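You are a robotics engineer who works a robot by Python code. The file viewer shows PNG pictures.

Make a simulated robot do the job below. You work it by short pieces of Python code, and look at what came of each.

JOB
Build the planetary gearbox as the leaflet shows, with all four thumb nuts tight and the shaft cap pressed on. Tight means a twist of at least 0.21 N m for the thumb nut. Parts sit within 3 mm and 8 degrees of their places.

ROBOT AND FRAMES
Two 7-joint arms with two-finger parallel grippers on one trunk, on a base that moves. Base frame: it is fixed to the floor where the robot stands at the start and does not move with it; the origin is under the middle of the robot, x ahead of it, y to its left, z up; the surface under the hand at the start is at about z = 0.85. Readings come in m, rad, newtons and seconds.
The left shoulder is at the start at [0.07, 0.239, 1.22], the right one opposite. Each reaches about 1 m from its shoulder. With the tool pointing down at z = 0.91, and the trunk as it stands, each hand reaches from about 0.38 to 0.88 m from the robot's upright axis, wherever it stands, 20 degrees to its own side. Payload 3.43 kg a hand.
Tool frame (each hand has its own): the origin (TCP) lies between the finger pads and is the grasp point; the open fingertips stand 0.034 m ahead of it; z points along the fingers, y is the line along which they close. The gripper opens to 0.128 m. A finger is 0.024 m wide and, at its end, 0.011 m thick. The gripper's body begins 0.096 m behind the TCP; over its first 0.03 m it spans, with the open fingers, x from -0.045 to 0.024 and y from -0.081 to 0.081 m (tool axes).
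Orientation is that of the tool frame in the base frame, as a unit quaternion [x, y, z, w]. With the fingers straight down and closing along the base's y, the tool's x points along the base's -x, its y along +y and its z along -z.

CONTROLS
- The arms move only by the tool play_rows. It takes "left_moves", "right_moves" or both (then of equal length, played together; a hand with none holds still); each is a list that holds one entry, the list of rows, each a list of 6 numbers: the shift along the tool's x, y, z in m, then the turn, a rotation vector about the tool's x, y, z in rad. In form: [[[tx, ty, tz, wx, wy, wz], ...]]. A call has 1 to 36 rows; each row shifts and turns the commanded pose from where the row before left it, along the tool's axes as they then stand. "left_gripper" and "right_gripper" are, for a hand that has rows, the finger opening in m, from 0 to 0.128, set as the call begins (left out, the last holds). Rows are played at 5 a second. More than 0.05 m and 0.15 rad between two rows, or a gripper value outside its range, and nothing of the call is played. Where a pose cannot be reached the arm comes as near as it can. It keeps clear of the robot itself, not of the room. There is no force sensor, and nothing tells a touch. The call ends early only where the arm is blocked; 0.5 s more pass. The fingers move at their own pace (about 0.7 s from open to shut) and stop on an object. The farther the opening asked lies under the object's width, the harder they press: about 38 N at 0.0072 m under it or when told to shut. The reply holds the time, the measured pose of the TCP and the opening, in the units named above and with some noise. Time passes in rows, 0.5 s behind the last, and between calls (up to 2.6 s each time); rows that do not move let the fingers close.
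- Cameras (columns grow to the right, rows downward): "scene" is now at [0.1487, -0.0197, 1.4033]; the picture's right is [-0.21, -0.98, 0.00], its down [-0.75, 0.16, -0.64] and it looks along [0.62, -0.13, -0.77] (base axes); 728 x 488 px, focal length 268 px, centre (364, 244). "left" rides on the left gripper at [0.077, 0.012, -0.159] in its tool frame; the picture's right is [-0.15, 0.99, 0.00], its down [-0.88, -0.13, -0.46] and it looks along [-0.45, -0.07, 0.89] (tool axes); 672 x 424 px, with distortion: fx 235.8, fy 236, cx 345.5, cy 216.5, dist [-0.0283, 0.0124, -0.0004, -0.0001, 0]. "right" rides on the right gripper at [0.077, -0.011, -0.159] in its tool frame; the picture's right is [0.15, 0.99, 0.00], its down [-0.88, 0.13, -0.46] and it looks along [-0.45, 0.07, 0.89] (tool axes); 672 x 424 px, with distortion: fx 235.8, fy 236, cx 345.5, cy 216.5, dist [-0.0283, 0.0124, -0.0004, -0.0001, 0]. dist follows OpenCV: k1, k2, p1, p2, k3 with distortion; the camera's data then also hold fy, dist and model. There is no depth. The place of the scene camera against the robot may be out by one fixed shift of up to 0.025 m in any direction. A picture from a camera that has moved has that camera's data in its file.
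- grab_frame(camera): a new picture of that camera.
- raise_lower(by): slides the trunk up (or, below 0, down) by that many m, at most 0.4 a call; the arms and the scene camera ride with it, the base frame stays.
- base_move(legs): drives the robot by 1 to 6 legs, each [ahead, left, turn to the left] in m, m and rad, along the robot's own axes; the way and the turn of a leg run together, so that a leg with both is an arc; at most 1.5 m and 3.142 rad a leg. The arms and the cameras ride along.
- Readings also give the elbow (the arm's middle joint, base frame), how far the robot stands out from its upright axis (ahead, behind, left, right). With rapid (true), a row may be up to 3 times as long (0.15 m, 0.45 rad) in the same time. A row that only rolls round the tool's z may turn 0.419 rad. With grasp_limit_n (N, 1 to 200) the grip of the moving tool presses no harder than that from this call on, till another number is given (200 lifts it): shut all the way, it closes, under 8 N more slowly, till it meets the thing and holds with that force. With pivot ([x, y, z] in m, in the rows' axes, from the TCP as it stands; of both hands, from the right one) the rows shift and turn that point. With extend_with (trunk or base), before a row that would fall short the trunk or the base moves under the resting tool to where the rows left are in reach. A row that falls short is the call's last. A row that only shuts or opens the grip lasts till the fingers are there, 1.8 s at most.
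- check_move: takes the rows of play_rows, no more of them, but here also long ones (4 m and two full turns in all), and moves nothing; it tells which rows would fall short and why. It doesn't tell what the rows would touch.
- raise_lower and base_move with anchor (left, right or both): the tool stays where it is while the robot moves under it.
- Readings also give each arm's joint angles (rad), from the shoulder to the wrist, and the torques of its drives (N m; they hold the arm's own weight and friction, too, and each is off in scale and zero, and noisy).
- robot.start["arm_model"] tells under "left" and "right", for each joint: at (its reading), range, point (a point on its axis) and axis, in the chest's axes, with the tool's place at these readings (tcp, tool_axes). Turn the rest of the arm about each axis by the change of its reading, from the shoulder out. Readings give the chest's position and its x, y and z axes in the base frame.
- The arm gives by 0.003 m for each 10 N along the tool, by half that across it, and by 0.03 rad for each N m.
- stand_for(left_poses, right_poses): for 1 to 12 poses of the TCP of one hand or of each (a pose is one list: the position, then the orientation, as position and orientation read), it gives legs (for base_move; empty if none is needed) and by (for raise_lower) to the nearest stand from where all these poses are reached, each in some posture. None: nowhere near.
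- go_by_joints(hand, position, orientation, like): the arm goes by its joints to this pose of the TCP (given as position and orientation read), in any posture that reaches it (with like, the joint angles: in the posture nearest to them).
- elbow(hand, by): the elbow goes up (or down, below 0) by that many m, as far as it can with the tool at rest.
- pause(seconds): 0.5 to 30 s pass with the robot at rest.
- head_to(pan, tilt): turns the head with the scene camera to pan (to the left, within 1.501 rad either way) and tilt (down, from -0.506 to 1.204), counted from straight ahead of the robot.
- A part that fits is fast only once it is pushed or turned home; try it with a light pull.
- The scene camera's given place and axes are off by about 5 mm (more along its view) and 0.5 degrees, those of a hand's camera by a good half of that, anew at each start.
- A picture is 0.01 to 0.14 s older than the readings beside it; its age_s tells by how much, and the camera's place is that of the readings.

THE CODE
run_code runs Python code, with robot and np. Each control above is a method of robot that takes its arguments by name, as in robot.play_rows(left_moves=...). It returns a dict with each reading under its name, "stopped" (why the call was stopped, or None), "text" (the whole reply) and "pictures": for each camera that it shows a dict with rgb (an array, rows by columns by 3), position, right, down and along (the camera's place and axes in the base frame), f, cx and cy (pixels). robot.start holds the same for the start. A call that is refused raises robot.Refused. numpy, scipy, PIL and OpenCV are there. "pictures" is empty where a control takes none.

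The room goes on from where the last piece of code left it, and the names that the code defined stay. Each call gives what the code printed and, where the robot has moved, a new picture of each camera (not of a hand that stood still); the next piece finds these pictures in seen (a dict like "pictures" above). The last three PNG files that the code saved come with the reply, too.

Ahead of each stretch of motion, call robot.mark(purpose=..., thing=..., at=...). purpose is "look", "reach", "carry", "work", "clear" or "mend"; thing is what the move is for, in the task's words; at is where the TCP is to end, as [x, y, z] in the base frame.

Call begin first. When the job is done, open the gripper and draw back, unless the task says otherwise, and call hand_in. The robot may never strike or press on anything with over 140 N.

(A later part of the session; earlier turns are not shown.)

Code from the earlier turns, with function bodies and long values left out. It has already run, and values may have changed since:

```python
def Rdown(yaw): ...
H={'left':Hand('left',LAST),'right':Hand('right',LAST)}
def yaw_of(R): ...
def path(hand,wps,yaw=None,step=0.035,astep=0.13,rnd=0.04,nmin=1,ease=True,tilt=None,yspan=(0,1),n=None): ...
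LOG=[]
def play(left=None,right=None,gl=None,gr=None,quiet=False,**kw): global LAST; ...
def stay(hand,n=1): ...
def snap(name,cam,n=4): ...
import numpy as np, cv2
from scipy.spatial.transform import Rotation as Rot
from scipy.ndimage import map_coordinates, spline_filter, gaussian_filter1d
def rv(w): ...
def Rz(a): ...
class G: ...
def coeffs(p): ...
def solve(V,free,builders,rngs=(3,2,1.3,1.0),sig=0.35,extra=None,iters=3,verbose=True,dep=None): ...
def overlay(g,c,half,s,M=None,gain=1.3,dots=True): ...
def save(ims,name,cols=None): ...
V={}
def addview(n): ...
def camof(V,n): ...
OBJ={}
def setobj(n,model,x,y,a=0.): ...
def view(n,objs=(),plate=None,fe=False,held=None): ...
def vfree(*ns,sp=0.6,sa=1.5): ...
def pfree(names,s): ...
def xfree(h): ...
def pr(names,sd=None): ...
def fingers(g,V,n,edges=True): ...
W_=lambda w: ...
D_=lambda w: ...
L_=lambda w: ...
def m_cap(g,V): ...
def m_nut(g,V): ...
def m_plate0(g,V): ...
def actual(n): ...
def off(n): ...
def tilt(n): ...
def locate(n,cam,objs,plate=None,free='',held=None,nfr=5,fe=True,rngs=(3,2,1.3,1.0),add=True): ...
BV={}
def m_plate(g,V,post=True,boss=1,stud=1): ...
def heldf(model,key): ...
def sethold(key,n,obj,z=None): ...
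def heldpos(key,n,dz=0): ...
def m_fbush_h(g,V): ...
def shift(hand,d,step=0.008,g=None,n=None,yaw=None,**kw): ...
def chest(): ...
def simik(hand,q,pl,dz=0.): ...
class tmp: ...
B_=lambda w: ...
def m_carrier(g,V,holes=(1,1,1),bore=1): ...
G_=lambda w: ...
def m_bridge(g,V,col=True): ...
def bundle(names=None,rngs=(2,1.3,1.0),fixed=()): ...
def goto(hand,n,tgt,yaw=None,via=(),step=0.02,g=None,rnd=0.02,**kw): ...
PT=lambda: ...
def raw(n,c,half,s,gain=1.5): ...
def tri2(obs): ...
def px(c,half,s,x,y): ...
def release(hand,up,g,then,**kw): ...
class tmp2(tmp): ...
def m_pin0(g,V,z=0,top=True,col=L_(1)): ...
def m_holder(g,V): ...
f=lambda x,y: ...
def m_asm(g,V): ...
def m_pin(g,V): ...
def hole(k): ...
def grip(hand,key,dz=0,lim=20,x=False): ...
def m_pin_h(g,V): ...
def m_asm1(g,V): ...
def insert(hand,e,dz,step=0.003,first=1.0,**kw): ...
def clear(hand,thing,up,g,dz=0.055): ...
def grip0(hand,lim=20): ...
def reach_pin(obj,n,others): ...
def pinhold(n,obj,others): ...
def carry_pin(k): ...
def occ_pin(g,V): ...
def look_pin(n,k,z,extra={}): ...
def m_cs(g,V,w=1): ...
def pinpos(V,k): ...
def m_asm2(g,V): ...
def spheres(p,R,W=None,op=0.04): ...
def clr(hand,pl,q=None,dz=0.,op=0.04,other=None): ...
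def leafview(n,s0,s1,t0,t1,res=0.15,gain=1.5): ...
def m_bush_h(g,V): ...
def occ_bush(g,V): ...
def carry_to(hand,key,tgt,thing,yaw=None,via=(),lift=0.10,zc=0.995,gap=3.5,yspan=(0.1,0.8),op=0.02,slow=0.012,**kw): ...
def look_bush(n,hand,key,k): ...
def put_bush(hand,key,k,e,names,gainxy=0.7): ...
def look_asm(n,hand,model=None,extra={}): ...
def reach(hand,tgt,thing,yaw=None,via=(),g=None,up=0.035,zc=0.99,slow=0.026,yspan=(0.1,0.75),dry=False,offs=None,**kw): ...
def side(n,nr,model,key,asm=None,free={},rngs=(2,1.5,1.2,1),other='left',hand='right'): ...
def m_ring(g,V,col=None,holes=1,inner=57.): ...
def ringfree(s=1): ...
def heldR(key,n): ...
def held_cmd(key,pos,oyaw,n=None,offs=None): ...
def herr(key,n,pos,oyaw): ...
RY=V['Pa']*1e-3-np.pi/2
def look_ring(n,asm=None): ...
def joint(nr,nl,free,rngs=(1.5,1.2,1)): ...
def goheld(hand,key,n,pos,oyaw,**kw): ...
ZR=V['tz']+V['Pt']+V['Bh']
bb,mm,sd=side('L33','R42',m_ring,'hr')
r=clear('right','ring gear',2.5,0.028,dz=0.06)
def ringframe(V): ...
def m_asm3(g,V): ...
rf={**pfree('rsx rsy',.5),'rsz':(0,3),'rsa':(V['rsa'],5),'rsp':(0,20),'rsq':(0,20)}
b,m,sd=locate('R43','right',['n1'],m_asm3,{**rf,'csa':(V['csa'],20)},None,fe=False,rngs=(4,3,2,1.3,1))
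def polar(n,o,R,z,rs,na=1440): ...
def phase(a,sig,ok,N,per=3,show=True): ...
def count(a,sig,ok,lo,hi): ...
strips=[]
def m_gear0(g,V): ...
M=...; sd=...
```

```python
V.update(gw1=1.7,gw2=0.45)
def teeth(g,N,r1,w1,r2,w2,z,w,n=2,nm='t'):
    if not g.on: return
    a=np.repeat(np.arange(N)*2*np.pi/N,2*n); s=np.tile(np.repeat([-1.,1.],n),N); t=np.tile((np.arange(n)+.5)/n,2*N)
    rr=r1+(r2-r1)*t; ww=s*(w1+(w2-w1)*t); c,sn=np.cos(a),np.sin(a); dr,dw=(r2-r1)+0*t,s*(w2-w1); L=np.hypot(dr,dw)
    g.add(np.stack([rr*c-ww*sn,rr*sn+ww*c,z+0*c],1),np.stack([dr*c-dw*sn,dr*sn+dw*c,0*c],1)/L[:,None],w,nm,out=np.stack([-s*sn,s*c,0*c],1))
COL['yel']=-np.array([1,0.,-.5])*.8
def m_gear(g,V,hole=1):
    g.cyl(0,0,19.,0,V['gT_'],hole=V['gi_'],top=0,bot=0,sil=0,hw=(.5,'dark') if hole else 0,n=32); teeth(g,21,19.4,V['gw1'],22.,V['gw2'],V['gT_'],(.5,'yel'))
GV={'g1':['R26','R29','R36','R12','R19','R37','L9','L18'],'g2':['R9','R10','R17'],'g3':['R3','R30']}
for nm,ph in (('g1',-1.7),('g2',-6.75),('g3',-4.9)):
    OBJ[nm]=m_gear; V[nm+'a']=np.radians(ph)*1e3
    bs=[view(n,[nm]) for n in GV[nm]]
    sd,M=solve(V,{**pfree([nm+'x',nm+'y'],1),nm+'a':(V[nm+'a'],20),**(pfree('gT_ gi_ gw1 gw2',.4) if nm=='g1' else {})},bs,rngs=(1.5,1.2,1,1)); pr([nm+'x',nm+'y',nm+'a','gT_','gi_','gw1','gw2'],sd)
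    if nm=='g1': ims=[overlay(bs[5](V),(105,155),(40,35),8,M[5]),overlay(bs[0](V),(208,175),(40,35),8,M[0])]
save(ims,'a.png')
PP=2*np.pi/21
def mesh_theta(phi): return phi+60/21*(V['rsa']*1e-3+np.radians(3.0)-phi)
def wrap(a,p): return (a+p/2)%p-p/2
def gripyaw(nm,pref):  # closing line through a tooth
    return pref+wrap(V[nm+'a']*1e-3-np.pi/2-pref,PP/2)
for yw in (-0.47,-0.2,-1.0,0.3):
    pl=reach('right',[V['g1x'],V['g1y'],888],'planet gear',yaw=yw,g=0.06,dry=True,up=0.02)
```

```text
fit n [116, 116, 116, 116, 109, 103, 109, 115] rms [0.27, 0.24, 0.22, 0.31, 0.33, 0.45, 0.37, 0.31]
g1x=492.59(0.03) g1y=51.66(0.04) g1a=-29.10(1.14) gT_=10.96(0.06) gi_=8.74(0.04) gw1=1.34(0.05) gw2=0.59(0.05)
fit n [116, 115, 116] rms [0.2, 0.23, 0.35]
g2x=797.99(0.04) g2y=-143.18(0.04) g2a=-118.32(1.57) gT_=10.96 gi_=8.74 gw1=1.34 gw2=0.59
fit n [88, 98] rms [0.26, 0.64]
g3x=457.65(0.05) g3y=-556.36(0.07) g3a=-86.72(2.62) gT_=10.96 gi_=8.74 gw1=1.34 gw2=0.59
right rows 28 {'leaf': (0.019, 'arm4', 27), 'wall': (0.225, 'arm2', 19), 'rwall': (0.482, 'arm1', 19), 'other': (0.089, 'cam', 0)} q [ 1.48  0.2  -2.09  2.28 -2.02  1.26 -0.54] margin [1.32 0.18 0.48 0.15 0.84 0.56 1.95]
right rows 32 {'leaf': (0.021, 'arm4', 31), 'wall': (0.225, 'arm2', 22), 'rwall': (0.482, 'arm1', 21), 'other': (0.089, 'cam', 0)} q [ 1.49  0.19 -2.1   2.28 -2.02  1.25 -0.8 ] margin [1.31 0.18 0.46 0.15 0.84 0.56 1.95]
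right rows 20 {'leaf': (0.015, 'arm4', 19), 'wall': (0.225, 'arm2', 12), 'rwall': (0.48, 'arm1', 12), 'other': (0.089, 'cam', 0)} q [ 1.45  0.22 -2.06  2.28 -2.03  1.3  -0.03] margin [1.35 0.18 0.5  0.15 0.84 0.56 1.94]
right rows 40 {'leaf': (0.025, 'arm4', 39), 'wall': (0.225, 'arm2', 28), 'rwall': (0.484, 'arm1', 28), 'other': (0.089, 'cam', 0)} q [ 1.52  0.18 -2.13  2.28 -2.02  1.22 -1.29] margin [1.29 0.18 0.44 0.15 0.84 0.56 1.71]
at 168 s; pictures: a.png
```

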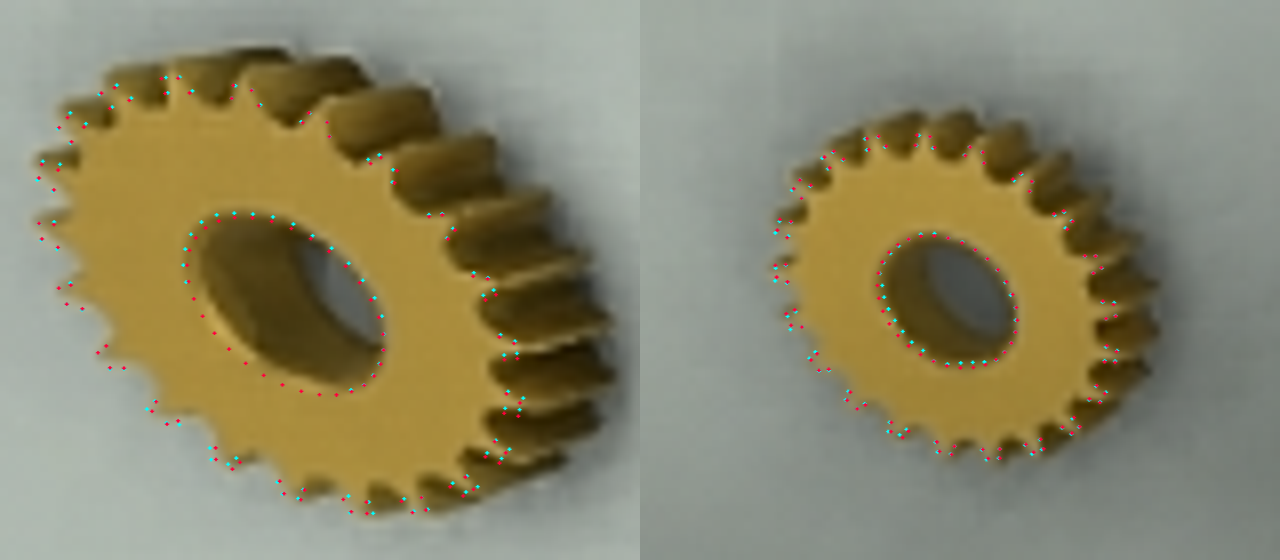

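```python
V['gT_']=10.2; V['gi_']=8.5
for nm in GV:
    solve(V,{**pfree([nm+'x',nm+'y'],1),nm+'a':(V[nm+'a'],20)},[view(n,[nm]) for n in GV[nm]],rngs=(1.5,1.2,1),verbose=False)
def gear_tcp(nm,yw,xo,z=888.): return np.r_[np.array([V[nm+'x'],V[nm+'y']])-xo*Rdown(yw)[:2,0],z]
yw1=gripyaw('g1',-0.47); yw2=gripyaw('g2',-0.6); print(yw1,yw2)
t1=gear_tcp('g1',yw1,-6.); t2=gear_tcp('g2',yw2,6.,930)
cur=H['right'].p.copy()
plr=path('right',[cur+[0.01,-0.01,0.03],[0.66,0.05,1.01],[t2[0]*1e-3,t2[1]*1e-3,0.99],t2*1e-3-[-0.001,0,0.001]],yaw=yw2,step=0.04,rnd=0.06,yspan=(0.0,0.9))
pll=reach('left',t1,'planet gear',yaw=yw1,g=0.06,dry=True,up=0.005,via=[[0.55,0.3,1.0]],offs=np.array([-1.5,0,1.]))
pll=stay('left',11)+pll
clr('left',pll,other=plr,op=0.06); clr('right',plr,other=pll); print(len(pll),len(plr))
```

```text
-0.40332298198798594 -0.6419542804914496
left rows 19 {'leaf': (0.035, 'body', 18), 'wall': (0.346, 'arm2', 12), 'rwall': (0.727, 'body', 13), 'other': (-0.087, 'wrist', 9)} q [ 1.21  0.19 -1.79  2.19 -2.02  1.55 -1.45] margin [1.55 0.58 0.77 0.04 0.84 0.39 0.81]
left rows 30 {'leaf': (0.035, 'body', 29), 'wall': (0.346, 'arm2', 23), 'rwall': (0.727, 'body', 24), 'other': (0.09, 'body', 0)} q [ 1.21  0.19 -1.79  2.19 -2.02  1.55 -1.45] margin [1.55 0.58 0.77 0.04 0.84 0.39 0.73]
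right rows 19 {'leaf': (0.089, 'body', 9), 'wall': (0.068, 'body', 18), 'rwall': (0.354, 'arm2', 15), 'other': (0.09, 'cam', 0)} q [ 1.52  0.57 -1.86  1.51 -1.63  1.24 -1.59] margin [1.34 0.2  0.7  0.5  1.18 0.57 1.41]
30 19
at 168 s; pictures: none, as the robot has not moved
```

```python
pll=stay('left',11)+reach('left',t1,'planet gear',yaw=yw1,g=0.06,dry=True,up=0.005,via=[[0.58,0.26,1.0]],offs=np.array([-1.5,0,1.]))
clr('left',pll,other=plr,op=0.06)
robot.mark(purpose='reach',thing='planet gear',at=list(t1*1e-3))
r=play(left=pll,right=plr,gl=0.06,gr=0.06)
def gfree(nm,s=1): return {**pfree([nm+'x',nm+'y'],s),nm+'a':(V[nm+'a'],20)}
b,m,sd=locate('L35','left',['g1'],m_asm3,gfree('g1',.5),fe=True); sethold('hg','L35','g1'); pr('g1x g1y g1a hga'); print(wrap(V['hga']*1e-3-np.pi/2,PP/2))
b2_,m2,sd=locate('R44','right',['g2','br'],None,gfree('g2',.5),fe=True); pr('g2x g2y g2a')
save([overlay(b(V),(345,200),(45,40),7,m),overlay(b2_(V),(345,175),(45,40),7,m2)],'a.png')
```

```text
left rows 19 {'leaf': (0.035, 'body', 18), 'wall': (0.345, 'arm2', 12), 'rwall': (0.727, 'body', 13), 'other': (-0.099, 'wrist', 9)} q [ 1.22  0.19 -1.8   2.19 -2.02  1.54 -1.45] margin [1.55 0.58 0.77 0.13 0.84 0.39 0.8 ]
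left rows 30 {'leaf': (0.035, 'body', 29), 'wall': (0.345, 'arm2', 23), 'rwall': (0.727, 'body', 24), 'other': (0.09, 'body', 0)} q [ 1.22  0.19 -1.8   2.19 -2.02  1.54 -1.45] margin [1.55 0.58 0.77 0.13 0.84 0.39 0.73]
l t175.5 cmd [0.4887 0.0536 0.887 ] yaw -0.403 err [-2.3 -0.3 -0.1] [-4.  3.  1.] op 0.0602 q [ 1.22  0.2  -1.78  2.22 -2.02  1.56 -1.42] elb [0.63 0.35 1.14] ch 1.295
r t175.5 cmd [ 0.804  -0.1462  0.929 ] yaw -0.642 err [-0.1 -0.6  1.9] [3. 1. 1.] op 0.0602 q [ 1.54  0.57 -1.86  1.54 -1.63  1.26 -1.57] elb [ 0.57 -0.38  1.27] ch 1.295
fit n [528] rms [0.43]
L35 off [-2.68 -0.96  0.64] tilt [-1.7  7.7  2.6] at [485.97  52.6  887.64]
hg [-6.7417  1.4207 37.7217]
g1x=492.44 g1y=51.21 g1a=-31.13 hga=369.59
-0.0044068926266531
fit n [434] rms [0.27]
R44 off [-0.18 -0.48  2.03] tilt [ 2.4 -0.9 -1.3] at [ 803.78 -146.68  931.03]
g2x=798.40 g2y=-143.20 g2a=-120.47
at 175 s; pictures: scene, right, left, a.png
```

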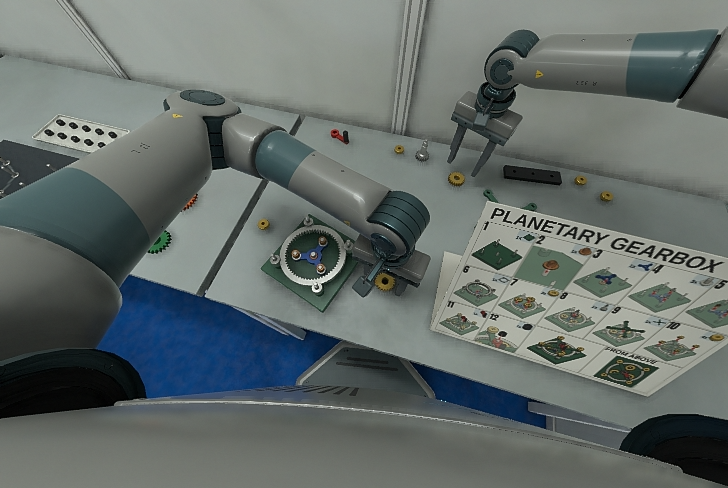

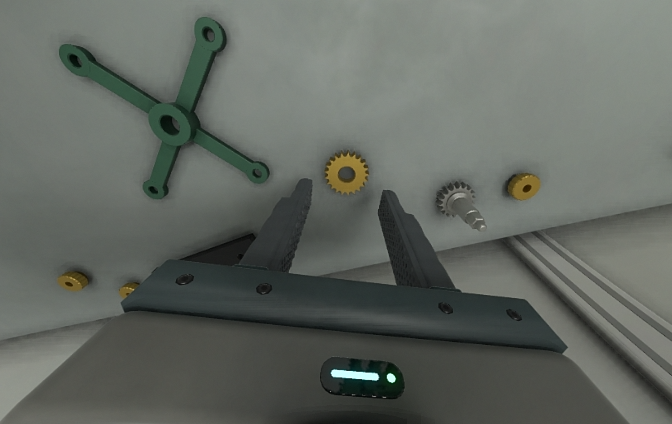

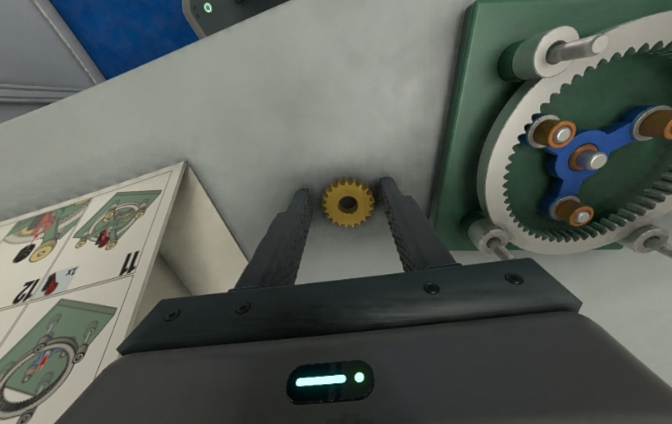

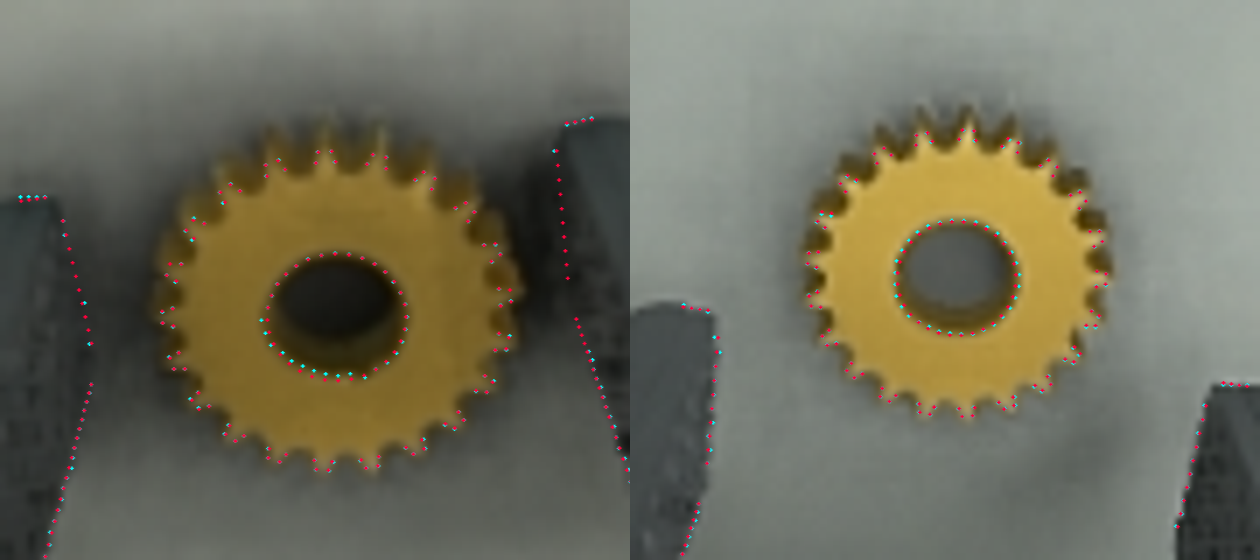

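```python
r=grip0('left'); V['hgy']=0.
hg=heldf(m_gear,'hg')
def hgfree(s=1): return {**pfree('hgx hgy',s),'hga':(V['hga'],30*s)}
snap('L36','left',5); addview('L36'); b=view('L36',[],None,False,hg); sd,M=solve(V,hgfree(),[b]); pr('hgx hgy hgz hga',sd)
def gear_goal(k,pref):
    P=pinpos(V,k); phi=np.arctan2(P[1]-V['rsy'],P[0]-V['rsx']); th=mesh_theta(phi)
    yw=(phi+pref)+wrap(th-V['hga']*1e-3-(phi+pref),PP); return P,yw+V['hga']*1e-3,yw,phi
def m_gear_occ(g,V): m_gear(g,V); g.cyl(0,0,23.5,-.5,V['gT_']-.6,hole=V['gi_']+.3,top=0,bot=0,sil=0,hw=0)
hg=heldf(m_gear_occ,'hg')
def look_gear(n,hand,k,pref):
    b,m,sd=locate(n,hand,['n1'],m_asm3,{**hgfree(.4),'csa':(V['csa'],30),'csx':(V['csx'],.3),'csy':(V['csy'],.3)},hg,fe=False,rngs=(2.5,1.5,1.2,1))
    P,oy,yw,phi=gear_goal(k,pref); pr('hgx hgy hga csa'); print('cs %.2f %.2f'%(V['csx']-V['Px'],V['csy']-V['Py']),'yaw-phi %.3f'%(yw-phi-pref)); e,w=herr('hg',n,P,oy)
    print('radial %.2f tang %.2f'%(e[0]*np.cos(phi)+e[1]*np.sin(phi),-e[0]*np.sin(phi)+e[1]*np.cos(phi))); return e,w,b,m
P,oy,yw,phi=gear_goal(1,0.); print(P,yw,phi)
if 0.042<r['left_opening']<0.047:
    r=play(left=carry_to('left','hg',P+[0,0,12],'planet gear',yaw=yw,gap=4.5,op=0.046))
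    e,w,b,m=look_gear('L37','left',1,0.)
    save([overlay(b(V),(345,185),(70,62),8,m,gain=1.5)],'a.png')
```

```text
l t176.6 cmd [0.4887 0.0536 0.887 ] yaw -0.403 err [-2.5 -0.3 -0.3] [-1.  6.  1.] op 0.0448 q [ 1.22  0.2  -1.78  2.22 -2.02  1.56 -1.43] elb [0.63 0.35 1.14] ch 1.295
fit n [107] rms [0.3]
hgx=-6.95(0.08) hgy=-0.05(0.07) hgz=37.72 hga=367.72(3.14)
[574.038  198.6348 881.5629] -0.6037604385836841 -0.45886123613121055
left rows 11 {'leaf': (0.035, 'body', 0), 'wall': (0.344, 'arm2', 2), 'rwall': (0.727, 'body', 1), 'other': (0.185, 'wrist', 0)} q [ 1.33  0.64 -1.7   2.3  -1.9   1.5  -2.01] margin [1.55 0.59 0.85 0.15 0.95 0.39 0.99]
l t179.4 cmd [0.5698 0.2025 0.9343] yaw -0.604 err [-1.4  0.5 -0.8] [-0.  6.  1.] op 0.0447 q [ 1.32  0.64 -1.69  2.32 -1.9   1.52 -2.  ] elb [0.59 0.54 1.2 ] ch 1.296
fit n [599] rms [0.34]
L37 off [-1.97  0.1   0.01] tilt [-2.3  5.2  1.7] at [567.87 202.62 934.29]
hgx=-7.00 hgy=-0.05 hga=364.82 csa=-2571.49
cs 0.18 0.39 yaw-phi -0.116
err [  0.44  -0.21 -14.99] rot mrad [ 2.3 -5.2 18.2]
radial 0.49 tang 0.01
at 179 s; pictures: scene, left, a.png
```

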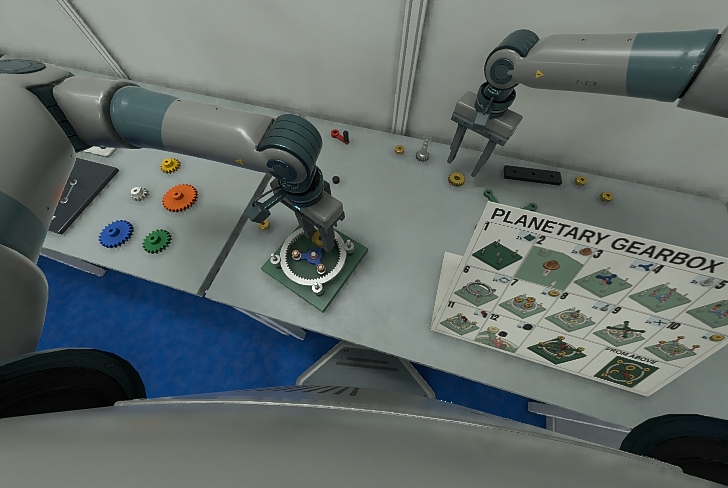

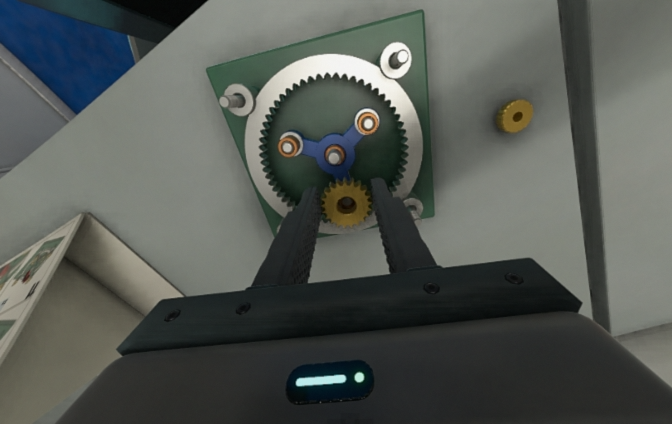

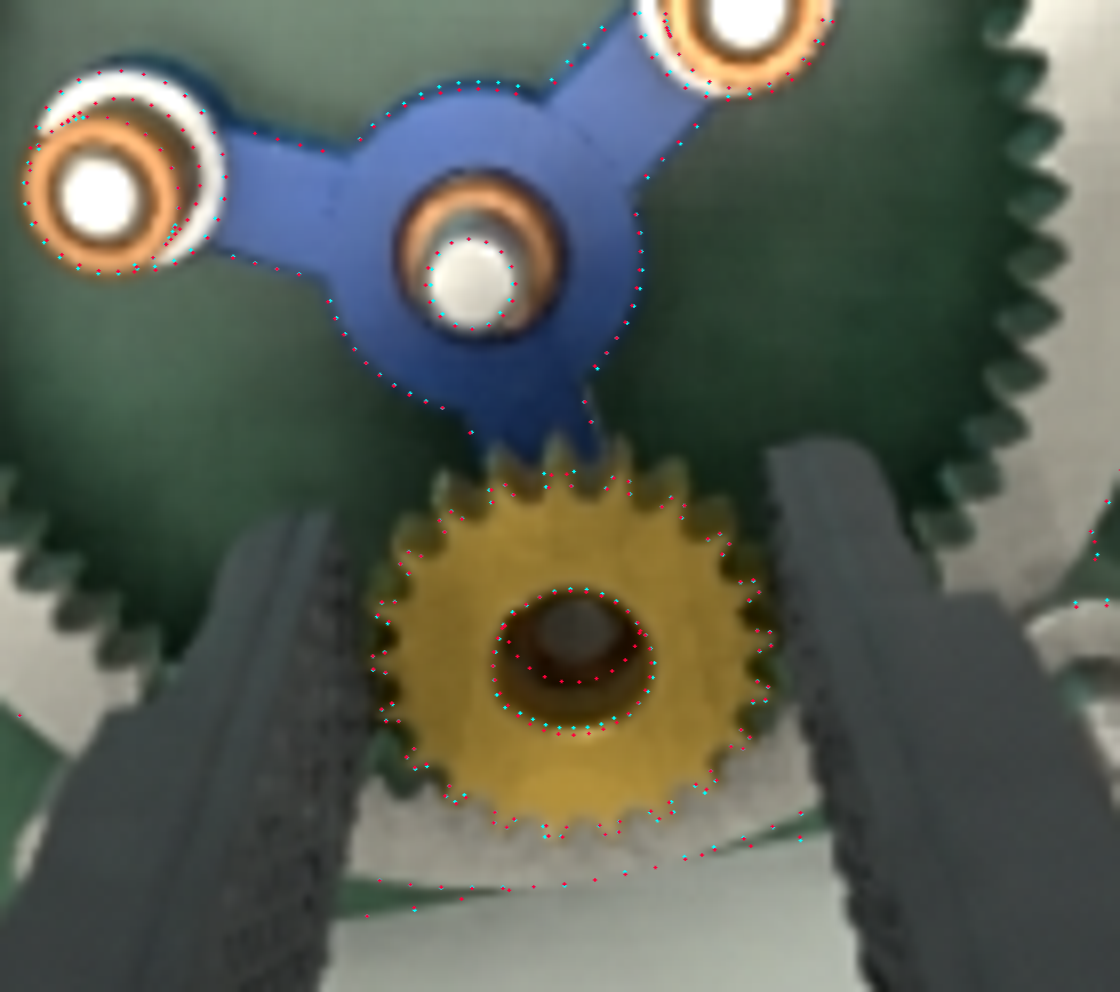

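```python
def insert2(hand,key,e,dyaw,dz,first=0.8,step=0.003):
    h=H[hand]; c=np.array([V[key+'x'],V[key+'y'],0]); d=np.array([e[0],e[1],0.])+h.R@c-Rz(dyaw)@h.R@c; cur=h.p.copy()
    pl=path(hand,[cur+(d+[0,0,-first])*1e-3],yaw=h.yaw+dyaw,n=1)
    with tmp2(hand,pl[-1]): pl+=path(hand,[cur+(d+[0,0,-dz])*1e-3],step=step,ease=False)
    return play(**{hand:pl})
robot.mark(purpose='work',thing='planet gear into mesh',at=[0.568,0.2026,0.919])
r=insert2('left','hg',e*0.6,(w[2]-3)*1e-3,8.5)
e,w,b,m=look_gear('L38','left',1,0.); print(r['left_joint torques'],LOG[-2][8])
save([overlay(b(V),(345,195),(55,50),8,m,gain=1.7)],'a.png')
```

```text
l t180.5 cmd [0.57   0.2023 0.9258] yaw -0.589 err [-0.6  0.3  0.3] [-1. -2. -4.] op 0.0447 q [ 1.3   0.64 -1.69  2.31 -1.92  1.51 -1.99] elb [0.59 0.54 1.2 ] ch 1.296
fit n [595] rms [0.34]
L38 off [-1.45  0.05  0.55] tilt [-3.1  0.  -0.7] at [568.59 202.36 926.34]
hgx=-6.94 hgy=-0.07 hga=363.85 csa=-2571.04
cs 0.15 0.36 yaw-phi -0.113
err [-0.49 -0.02 -7.06] rot mrad [ 3.1 -0.   7.6]
radial -0.43 tang -0.24
[21.78, 2.63, 6.93, 2.54, -0.46, 0.4, 0.07] [21.14, 2.02, 7.32, 2.58, -0.11, -0.02, 0.02]
at 181 s; pictures: scene, left, a.png
```

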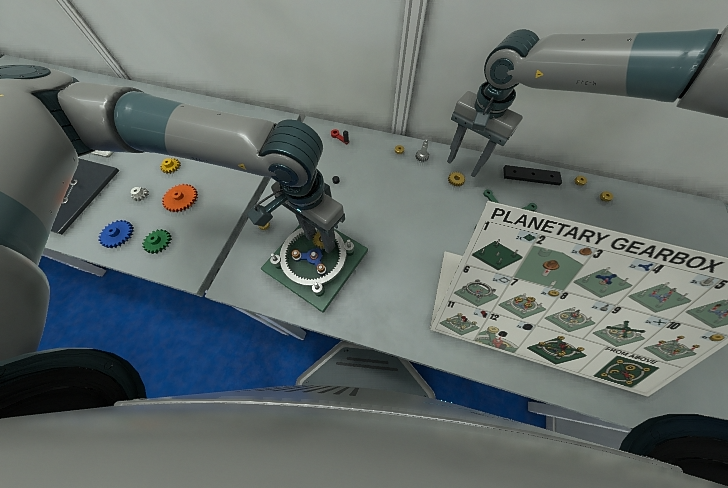

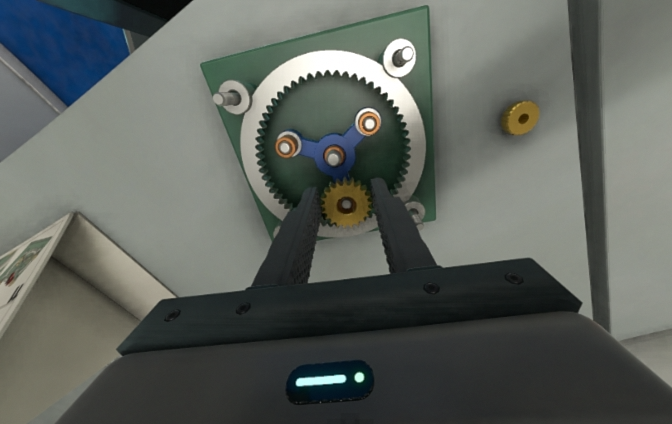

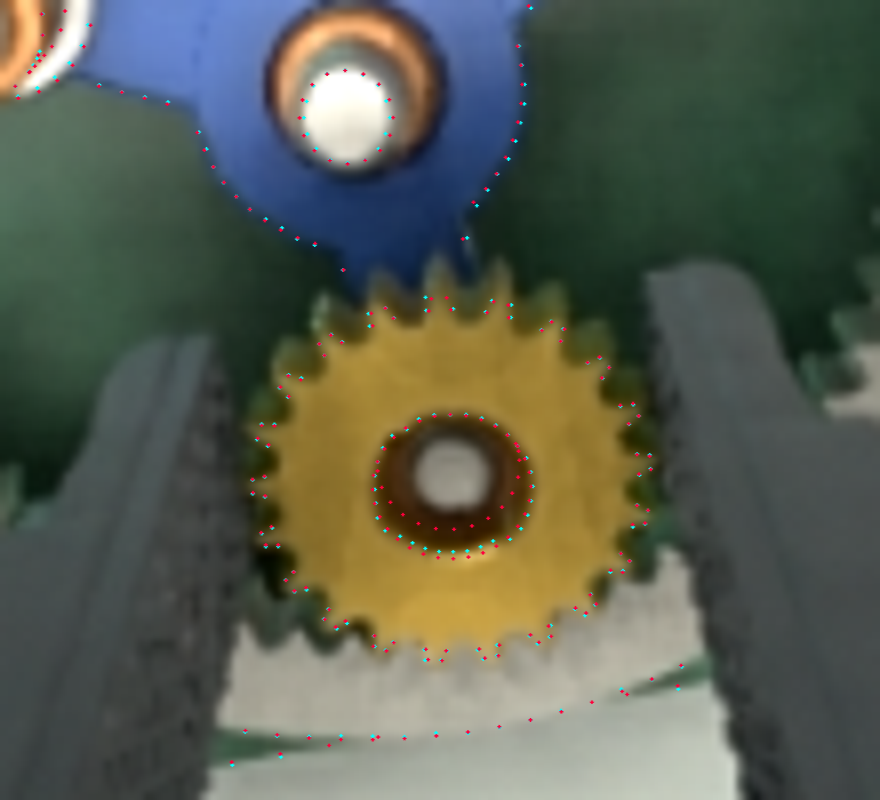

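```python
r=shift('left',[0,0,-8.0],step=0.003)
e,w,b,m=look_gear('L39','left',1,0.); print(r['left_joint torques'])
save([overlay(b(V),(345,195),(55,50),8,m,gain=1.7)],'a.png')
```

```text
l t181.5 cmd [0.57   0.2023 0.9178] yaw -0.589 err [-2.4  0.8  2.4] [-1. -4. -2.] op 0.0447 q [ 1.29  0.64 -1.7   2.31 -1.94  1.5  -1.99] elb [0.59 0.54 1.19] ch 1.296
fit n [572] rms [0.41]
L39 off [-1.43  0.17  1.14] tilt [-2.9 -2.2 -1.1] at [568.61 202.48 918.92]
hgx=-6.95 hgy=-0.06 hga=364.75 csa=-2571.52
cs 0.64 -0.15 yaw-phi -0.096
err [-0.13 -0.67  0.34] rot mrad [ 2.9  2.3 18.8]
radial 0.19 tang -0.65
[20.34, 3.43, 6.11, 2.26, -0.12, 0.39, 0.0]
at 182 s; pictures: scene, left, a.png
```

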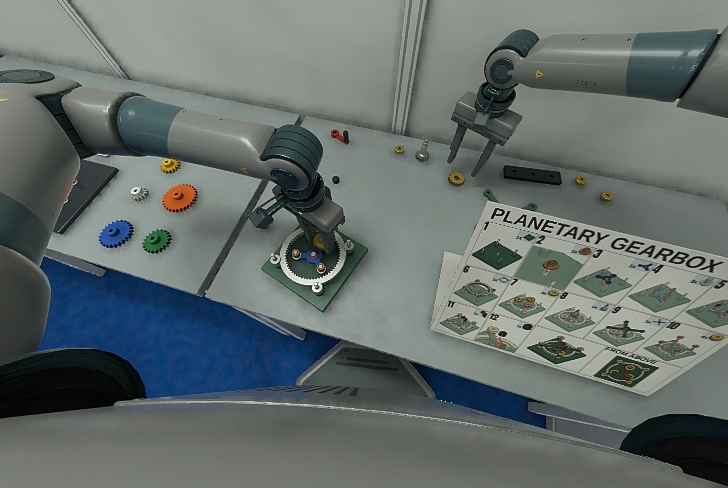

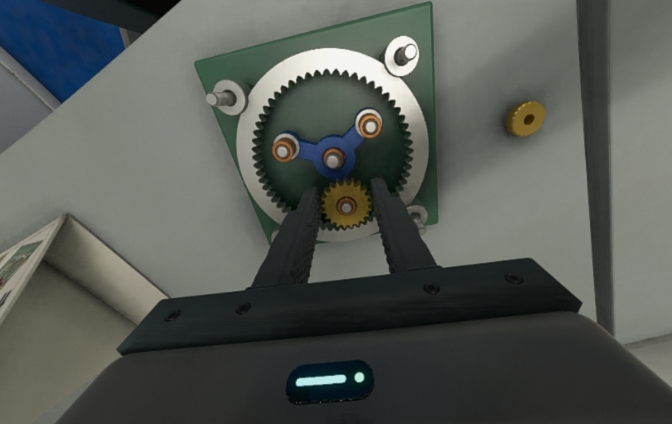

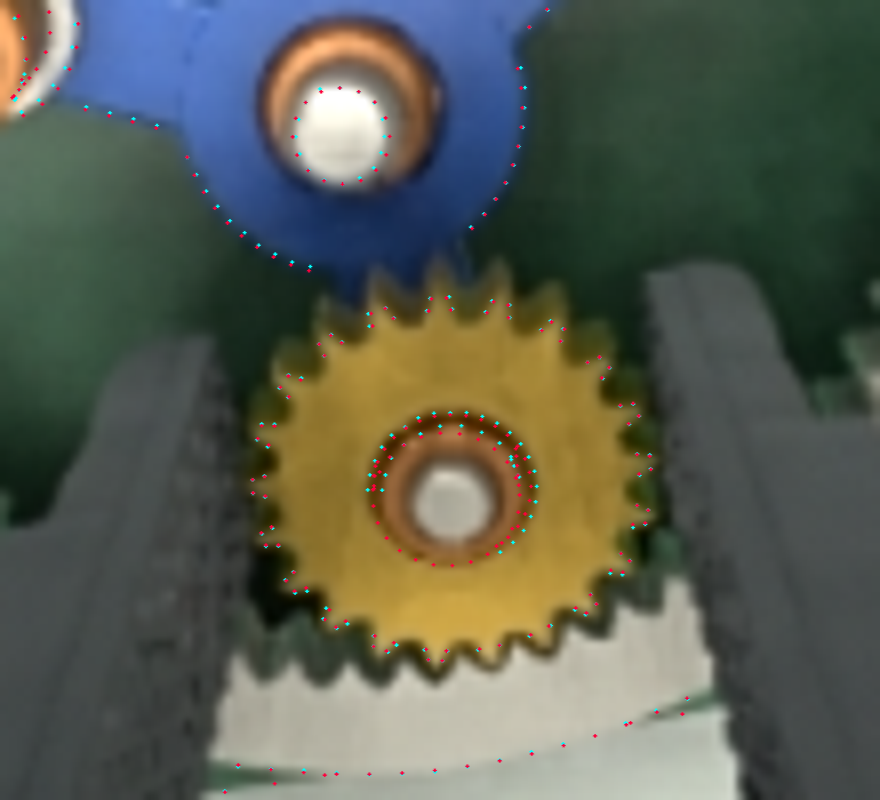

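```python
GEAR={}
def m_asm4(g,V):
    m_plate(g,V); m_cs(g,V,w=1 if len(GEAR)<2 else 0)
    for k in range(3):
        g.frame(pinpos(V,k),None,'pin%d:'%k); has=k in GEAR
        g.cyl(0,0,V['pR'],-3,0,top=0 if has else L_(1),bot=0,sil=0,n=28,nm='c')
        g.cyl(0,0,V['pr'],0,V['pL'],top=0,bot=0,sil=0); g.cyl(0,0,V['buR'],0,V['buH'],top=0 if has else W_(.7),bot=0 if has else W_(.4),sil=0 if has else W_(.4),nm='bu')
        if has:
            g.frame(pinpos(V,k)+[V['G%dx'%k],V['G%dy'%k],V['G%dz'%k]],Rz(V['G%da'%k]*1e-3),'G%d:'%k); m_gear(g,V,hole=0); g.cyl(0,0,22.3,0,V['gT_']-.7,top=0,bot=0,sil=0)
    g.frame(*ringframe(V),'rs:'); m_ring(g,V,holes=0)
def seatgear(k,n):
    GEAR[k]=1; V['G%dx'%k]=V['G%dy'%k]=V['G%dz'%k]=0.; V['G%da'%k]=(yaw_of(actual(n)[1])+V['hga']*1e-3)*1e3
def Gfree(sp=.4): 
    f={}
    for k in GEAR: f.update({'G%dx'%k:(0,sp),'G%dy'%k:(0,sp),'G%da'%k:(V['G%da'%k],40)})
    return f
def meshinfo():
    for k in GEAR:
        P=pinpos(V,k)+[V['G%dx'%k],V['G%dy'%k],0]; phi=np.arctan2(P[1]-V['rsy'],P[0]-V['rsx']); print('planet',k,'phi %.1f'%np.degrees(phi),'r %.2f'%np.hypot(P[0]-V['Px'],P[1]-V['Py']),'mesh err mm %.2f'%(21*wrap(V['G%da'%k]*1e-3-mesh_theta(phi),PP)))
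seatgear(1,'L39')
r=clear('left','planet gear',1.0,0.0495)
b,m=look_asm('L40','left',m_asm4,Gfree()); meshinfo()
save([overlay(b(V),(340,160),(80,70),5,m,gain=1.4)],'b.png')
cur=H['left'].p.copy(); pll=path('left',[cur+[0.005,0.03,0.03],[0.585,0.50,1.03]],yaw=0.0,step=0.04)
yw2=gripyaw('g2',-0.64); o=off('R44'); t2=gear_tcp('g2',yw2,6.,888.3)
plr=path('right',[t2*1e-3-o],yaw=yw2-tilt('R44')[2]*1e-3,n=len(pll))
robot.mark(purpose='reach',thing='planet gear',at=list(t2*1e-3))
r=play(left=pll,right=plr)
b,m,sd=locate('R45','right',['g2','br'],None,gfree('g2',.5),fe=True); sethold('hg','R45','g2'); pr('g2x g2y g2a hga'); print(wrap(V['hga']*1e-3-np.pi/2,PP/2))
save([overlay(b(V),(345,190),(45,40),7,m)],'a.png')
```

```text
l t183.6 cmd [0.57   0.2023 0.9728] yaw -0.589 err [-1.1  0.2  0. ] [-3. -3. -2.] op 0.0497 q [ 1.39  0.64 -1.65  2.36 -1.82  1.54 -1.96] elb [0.6  0.54 1.23] ch 1.297
fit n [573] rms [0.37]
L40 off [-1.79 -0.74 -1.12] tilt [-4.3 -4.2 -0.5] at [568.26 201.56 971.66]
csa=-2566.77(1.83) csx=539.66(0.07) csy=215.55(0.07) G1x=0.18(0.12) G1y=0.47(0.14) G1a=-218.56(3.51)
planet 1 phi -26.4 r 39.65 mesh err mm 0.28
l t187.2 cmd [0.585 0.5   1.03 ] yaw 0.000 err [-0.2  1.1  0.8] [ 2.  4. -8.] op 0.0497 q [ 1.47  1.44 -1.54  2.27 -1.63  1.53 -2.26] elb [0.34 0.74 1.28] ch 1.294
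r t187.2 cmd [ 0.8034 -0.1463  0.8863] yaw -0.643 err [-3.4  0.7  3.7] [1. 1. 2.] op 0.0602 q [ 1.47  0.56 -1.87  1.5  -1.67  1.21 -1.57] elb [ 0.57 -0.37  1.25] ch 1.294
fit n [418] rms [0.28]
R45 off [-1.98 -0.53  3.1 ] tilt [ 0.3 -0.2 -0.4] at [ 801.4  -146.85  889.37]
hg [ 5.7816  0.9895 39.3289]
g2x=798.55 g2y=-143.26 g2a=-122.07 hga=521.11
-0.0024891842515303436
at 187 s; pictures: scene, right, left, b.png, a.png
```

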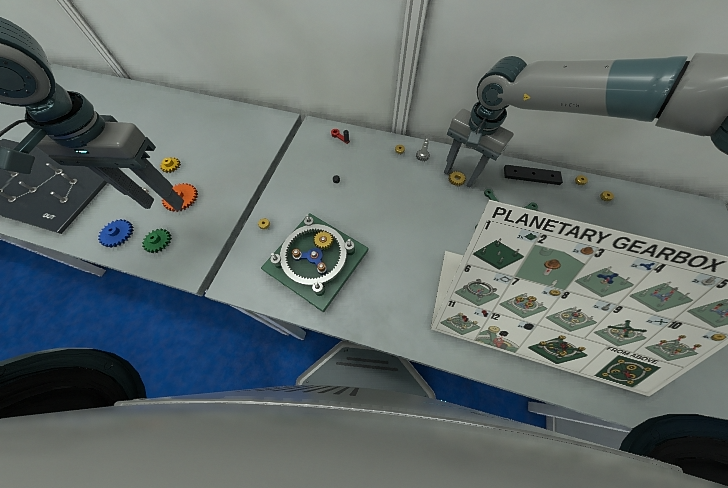

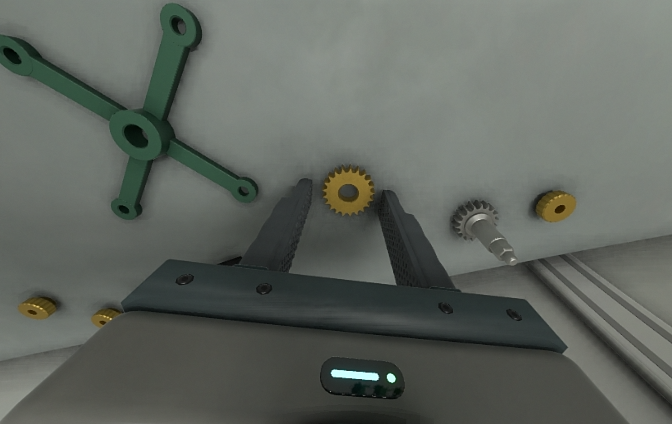

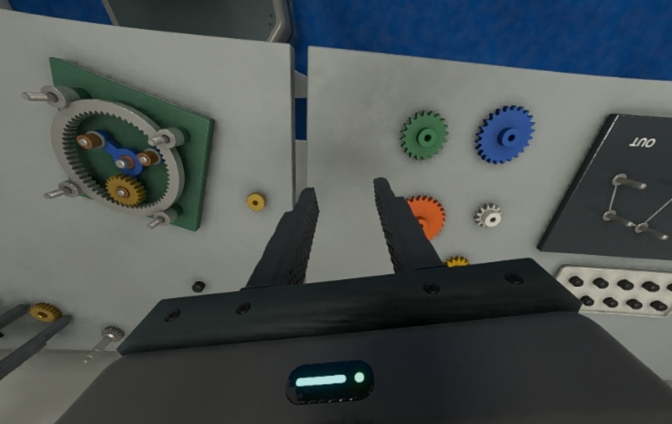

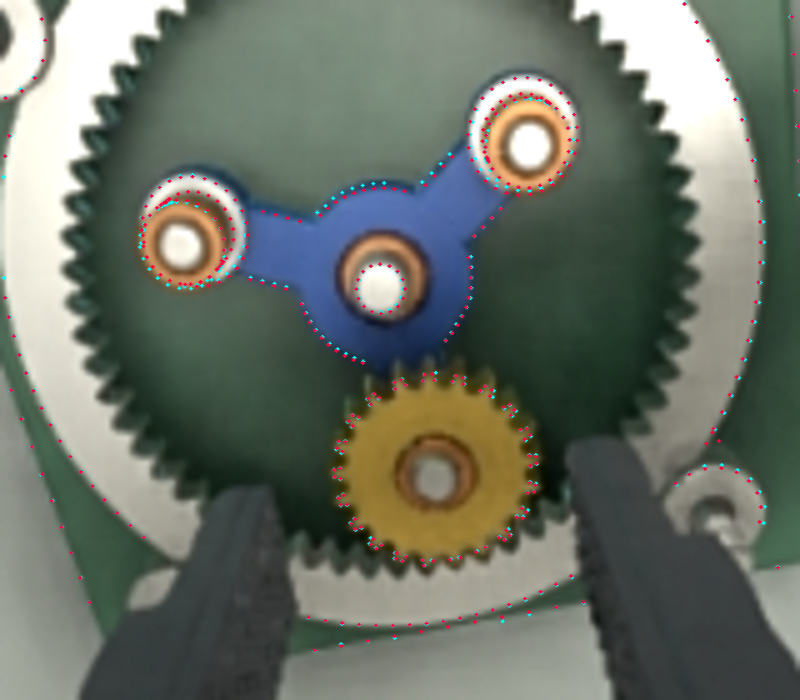

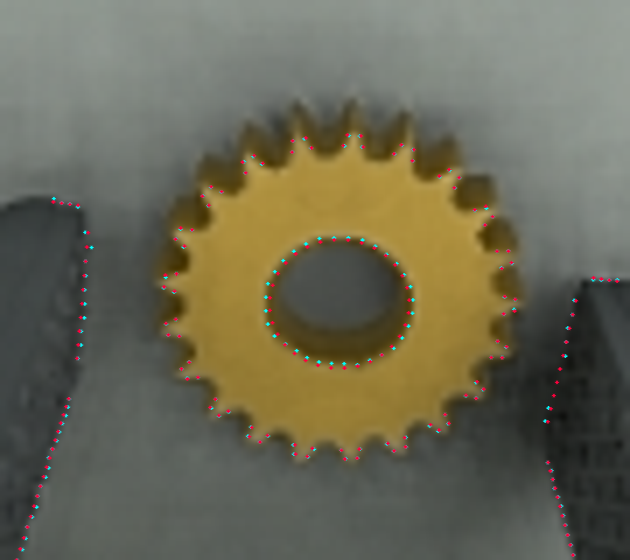

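```python
V['hgy']=0.3
r=grip('right','hg',dz=-1.5)
b,m,sd=locate('R46','right',['br','n2','n3'],None,hgfree(),hg,fe=False); V['hgz']=actual('R46')[0][2]-V['tz']; sd,M=solve(V,hgfree(),[b]); pr('hgx hgy hgz hga',sd)
def look_gear(n,hand,k,pref):
    b,m,sd=locate(n,hand,['n1'],m_asm4,{**hgfree(.4),'csa':(V['csa'],30),'csx':(V['csx'],.3),'csy':(V['csy'],.3),**Gfree()},hg,fe=False,rngs=(2.5,1.5,1.2,1))
    P,oy,yw,phi=gear_goal(k,pref); pr('hgx hgy hga csa'); print('cs %.2f %.2f'%(V['csx']-V['Px'],V['csy']-V['Py']),'yaw-phi %.3f'%(yw-phi-pref)); e,w=herr('hg',n,P,oy)
    print('radial %.2f tang %.2f'%(e[0]*np.cos(phi)+e[1]*np.sin(phi),-e[0]*np.sin(phi)+e[1]*np.cos(phi))); return e,w,b,m
P,oy,yw,phi=gear_goal(2,-np.pi); print(P,yw,phi)
if 0.042<r['right_opening']<0.047:
    r=play(right=carry_to('right','hg',P+[0,0,12],'planet gear',yaw=yw,gap=4.5,op=0.046,via=[[0.67,0.04,1.0]]))
    e,w,b,m=look_gear('R47','right',2,-np.pi)
    save([overlay(b(V),(345,200),(70,62),6,m,gain=1.5)],'a.png')
```

```text
r t188.1 cmd [ 0.8036 -0.1461  0.8848] yaw -0.643 err [-1.4 -1.3  3. ] [ 2.  3. -0.] op 0.0447 q [ 1.47  0.56 -1.87  1.5  -1.67  1.21 -1.58] elb [ 0.57 -0.37  1.25] ch 1.294
fit n [451] rms [0.32]
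R46 off [-1.78 -1.2   2.8 ] tilt [-0.5  2.9 -0.4] at [ 801.78 -147.28  887.56]
fit n [451] rms [0.32]
hgx=5.80(0.07) hgy=0.34(0.06) hgz=37.69 hga=521.74(2.69)
[537.6656 254.4963 881.5629] -1.591245827557484 1.6010007291023793
right rows 20 {'leaf': (0.087, 'arm2', 0), 'wall': (0.069, 'body', 2), 'rwall': (0.353, 'arm2', 3), 'other': (0.053, 'cam', 15)} q [ 1.49 -0.18 -1.84  1.81 -1.74  1.37  0.42] margin [1.35 0.22 0.7  0.57 1.13 0.59 1.42]
r t192.6 cmd [0.5379 0.2477 0.9338] yaw -1.591 err [ 0.4 -1.4  3.4] [-2.  3.  1.] op 0.0446 q [ 1.48 -0.18 -1.84  1.81 -1.75  1.38  0.43] elb [ 0.62 -0.06  1.25] ch 1.300
fit n [512] rms [0.33]
R47 off [ 0.07 -0.32  3.37] tilt [-0.8  3.  -0.6] at [537.98 247.38 937.13]
hgx=5.78 hgy=0.11 hga=522.56 csa=-2579.70
cs 0.51 -0.34 yaw-phi -0.024
err [ -1.17   2.   -17.79] rot mrad [17.7 26.8 17.6]
radial 2.02 tang 1.13
at 193 s; pictures: scene, right, a.png
```

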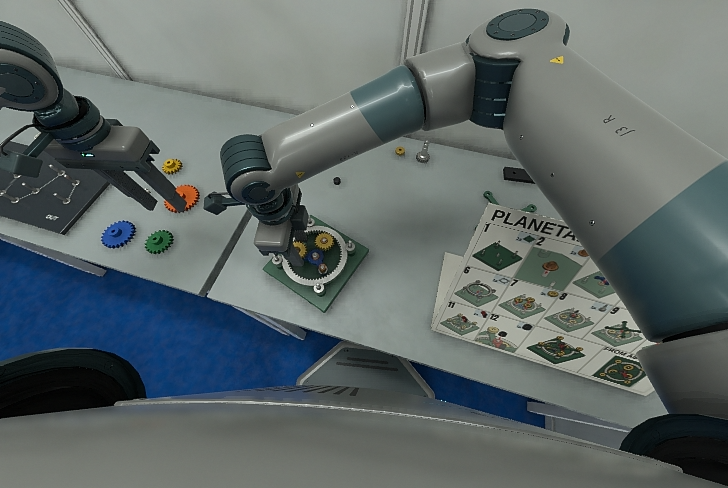

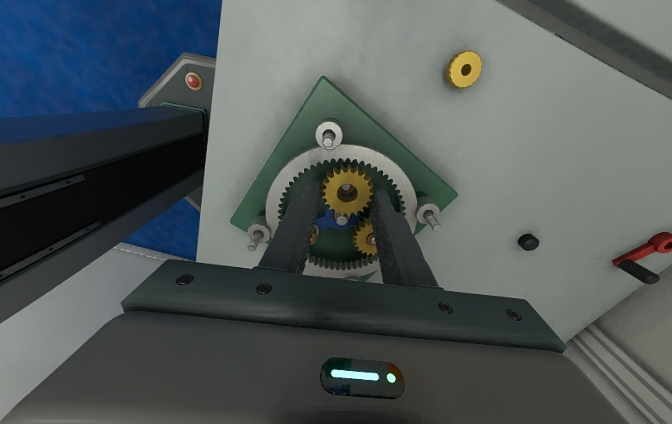

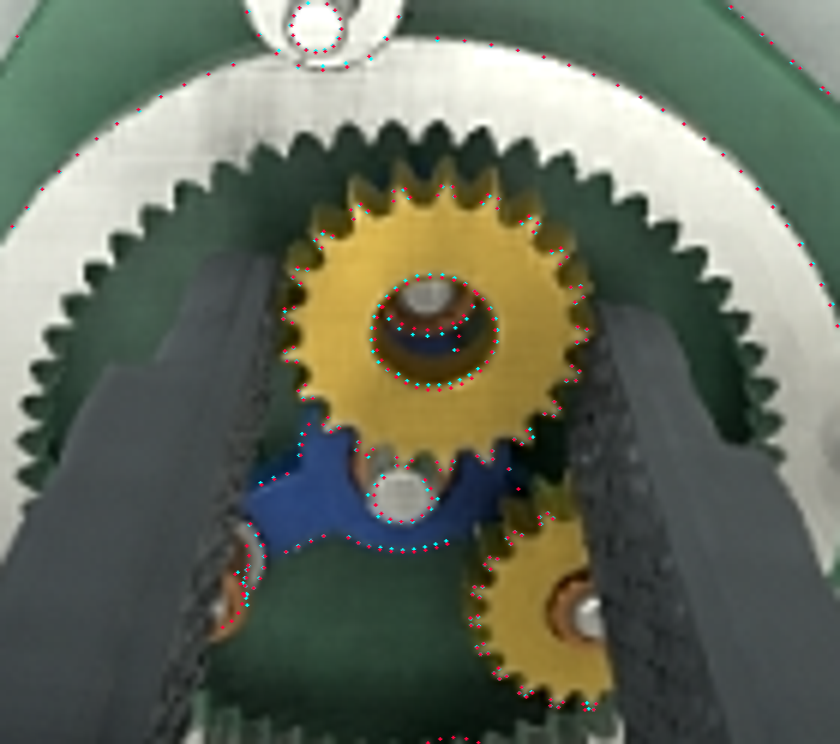

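```python
def sethold(key,n,obj,z=None):
    o,R=actual(n); c=(np.array([V[obj+'x'],V[obj+'y'],V['tz'] if z is None else z])-o)@R; y=yaw_of(R)
    w=Rot.from_matrix((R@np.diag([-1.,1,-1])).T@Rz(y)).as_rotvec()*1e3
    V[key+'x'],V[key+'y'],V[key+'z']=c; V[key+'p']=0.; V[key+'q']=float(w[1]); V[key+'a']=V[obj+'a']-y*1e3; print(key,c,'tilt in hand',np.round(w[:2],1))
sethold('hg','R46','g2'); V['hgy']=0.1
sd,M=solve(V,{**vfree('R47',sp=.8,sa=1.8),**hgfree(.4),'hgq':(V['hgq'],6),'hgp':(0,4),'csa':(V['csa'],30),**pfree('csx csy',.3),**Gfree()},[BV['R47']],rngs=(1.5,1.2,1)); pr('hgx hgy hgz hga hgp hgq csa',sd)
P,oy,yw,phi=gear_goal(2,-np.pi); e,w=herr('hg','R47',P,oy)
r=goheld('right','hg','R47',P+[0,0,15.0],oy,nmin=2)
e,w,b,m=look_gear('R48','right',2,-np.pi)
save([overlay(b(V),(345,190),(55,50),7,m,gain=1.5)],'a.png')
```

```text
hg [ 6.2068  1.2095 37.5179] tilt in hand [-1.9 32. ]
fit n [512] rms [0.33]
hgx=6.15(0.08) hgy=0.09(0.07) hgz=37.52 hga=523.31(2.62) hgp=-0.13(3.84) hgq=32.14(5.47) csa=-2579.80(4.42)
err [ -1.18   1.59 -17.97] rot mrad [-14.4  27.1  15. ]
r t193.4 cmd [0.5378 0.2498 0.9309] yaw -1.576 err [-0.   0.7  3.6] [-3. -6. -6.] op 0.0446 q [ 1.47 -0.19 -1.84  1.78 -1.72  1.38  0.39] elb [ 0.63 -0.06  1.25] ch 1.300
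fit n [515] rms [0.32]
R48 off [ 0.52 -0.17  3.3 ] tilt [ 0.6 -8.9 -5.6] at [538.33 249.64 934.18]
hgx=6.16 hgy=0.10 hga=523.79 csa=-2567.21
cs 0.24 0.03 yaw-phi -0.080
err [ -1.66   0.17 -14.94] rot mrad [ -1.2  11.9 -29.8]
radial 0.24 tang 1.65
at 193 s; pictures: scene, a.png
```

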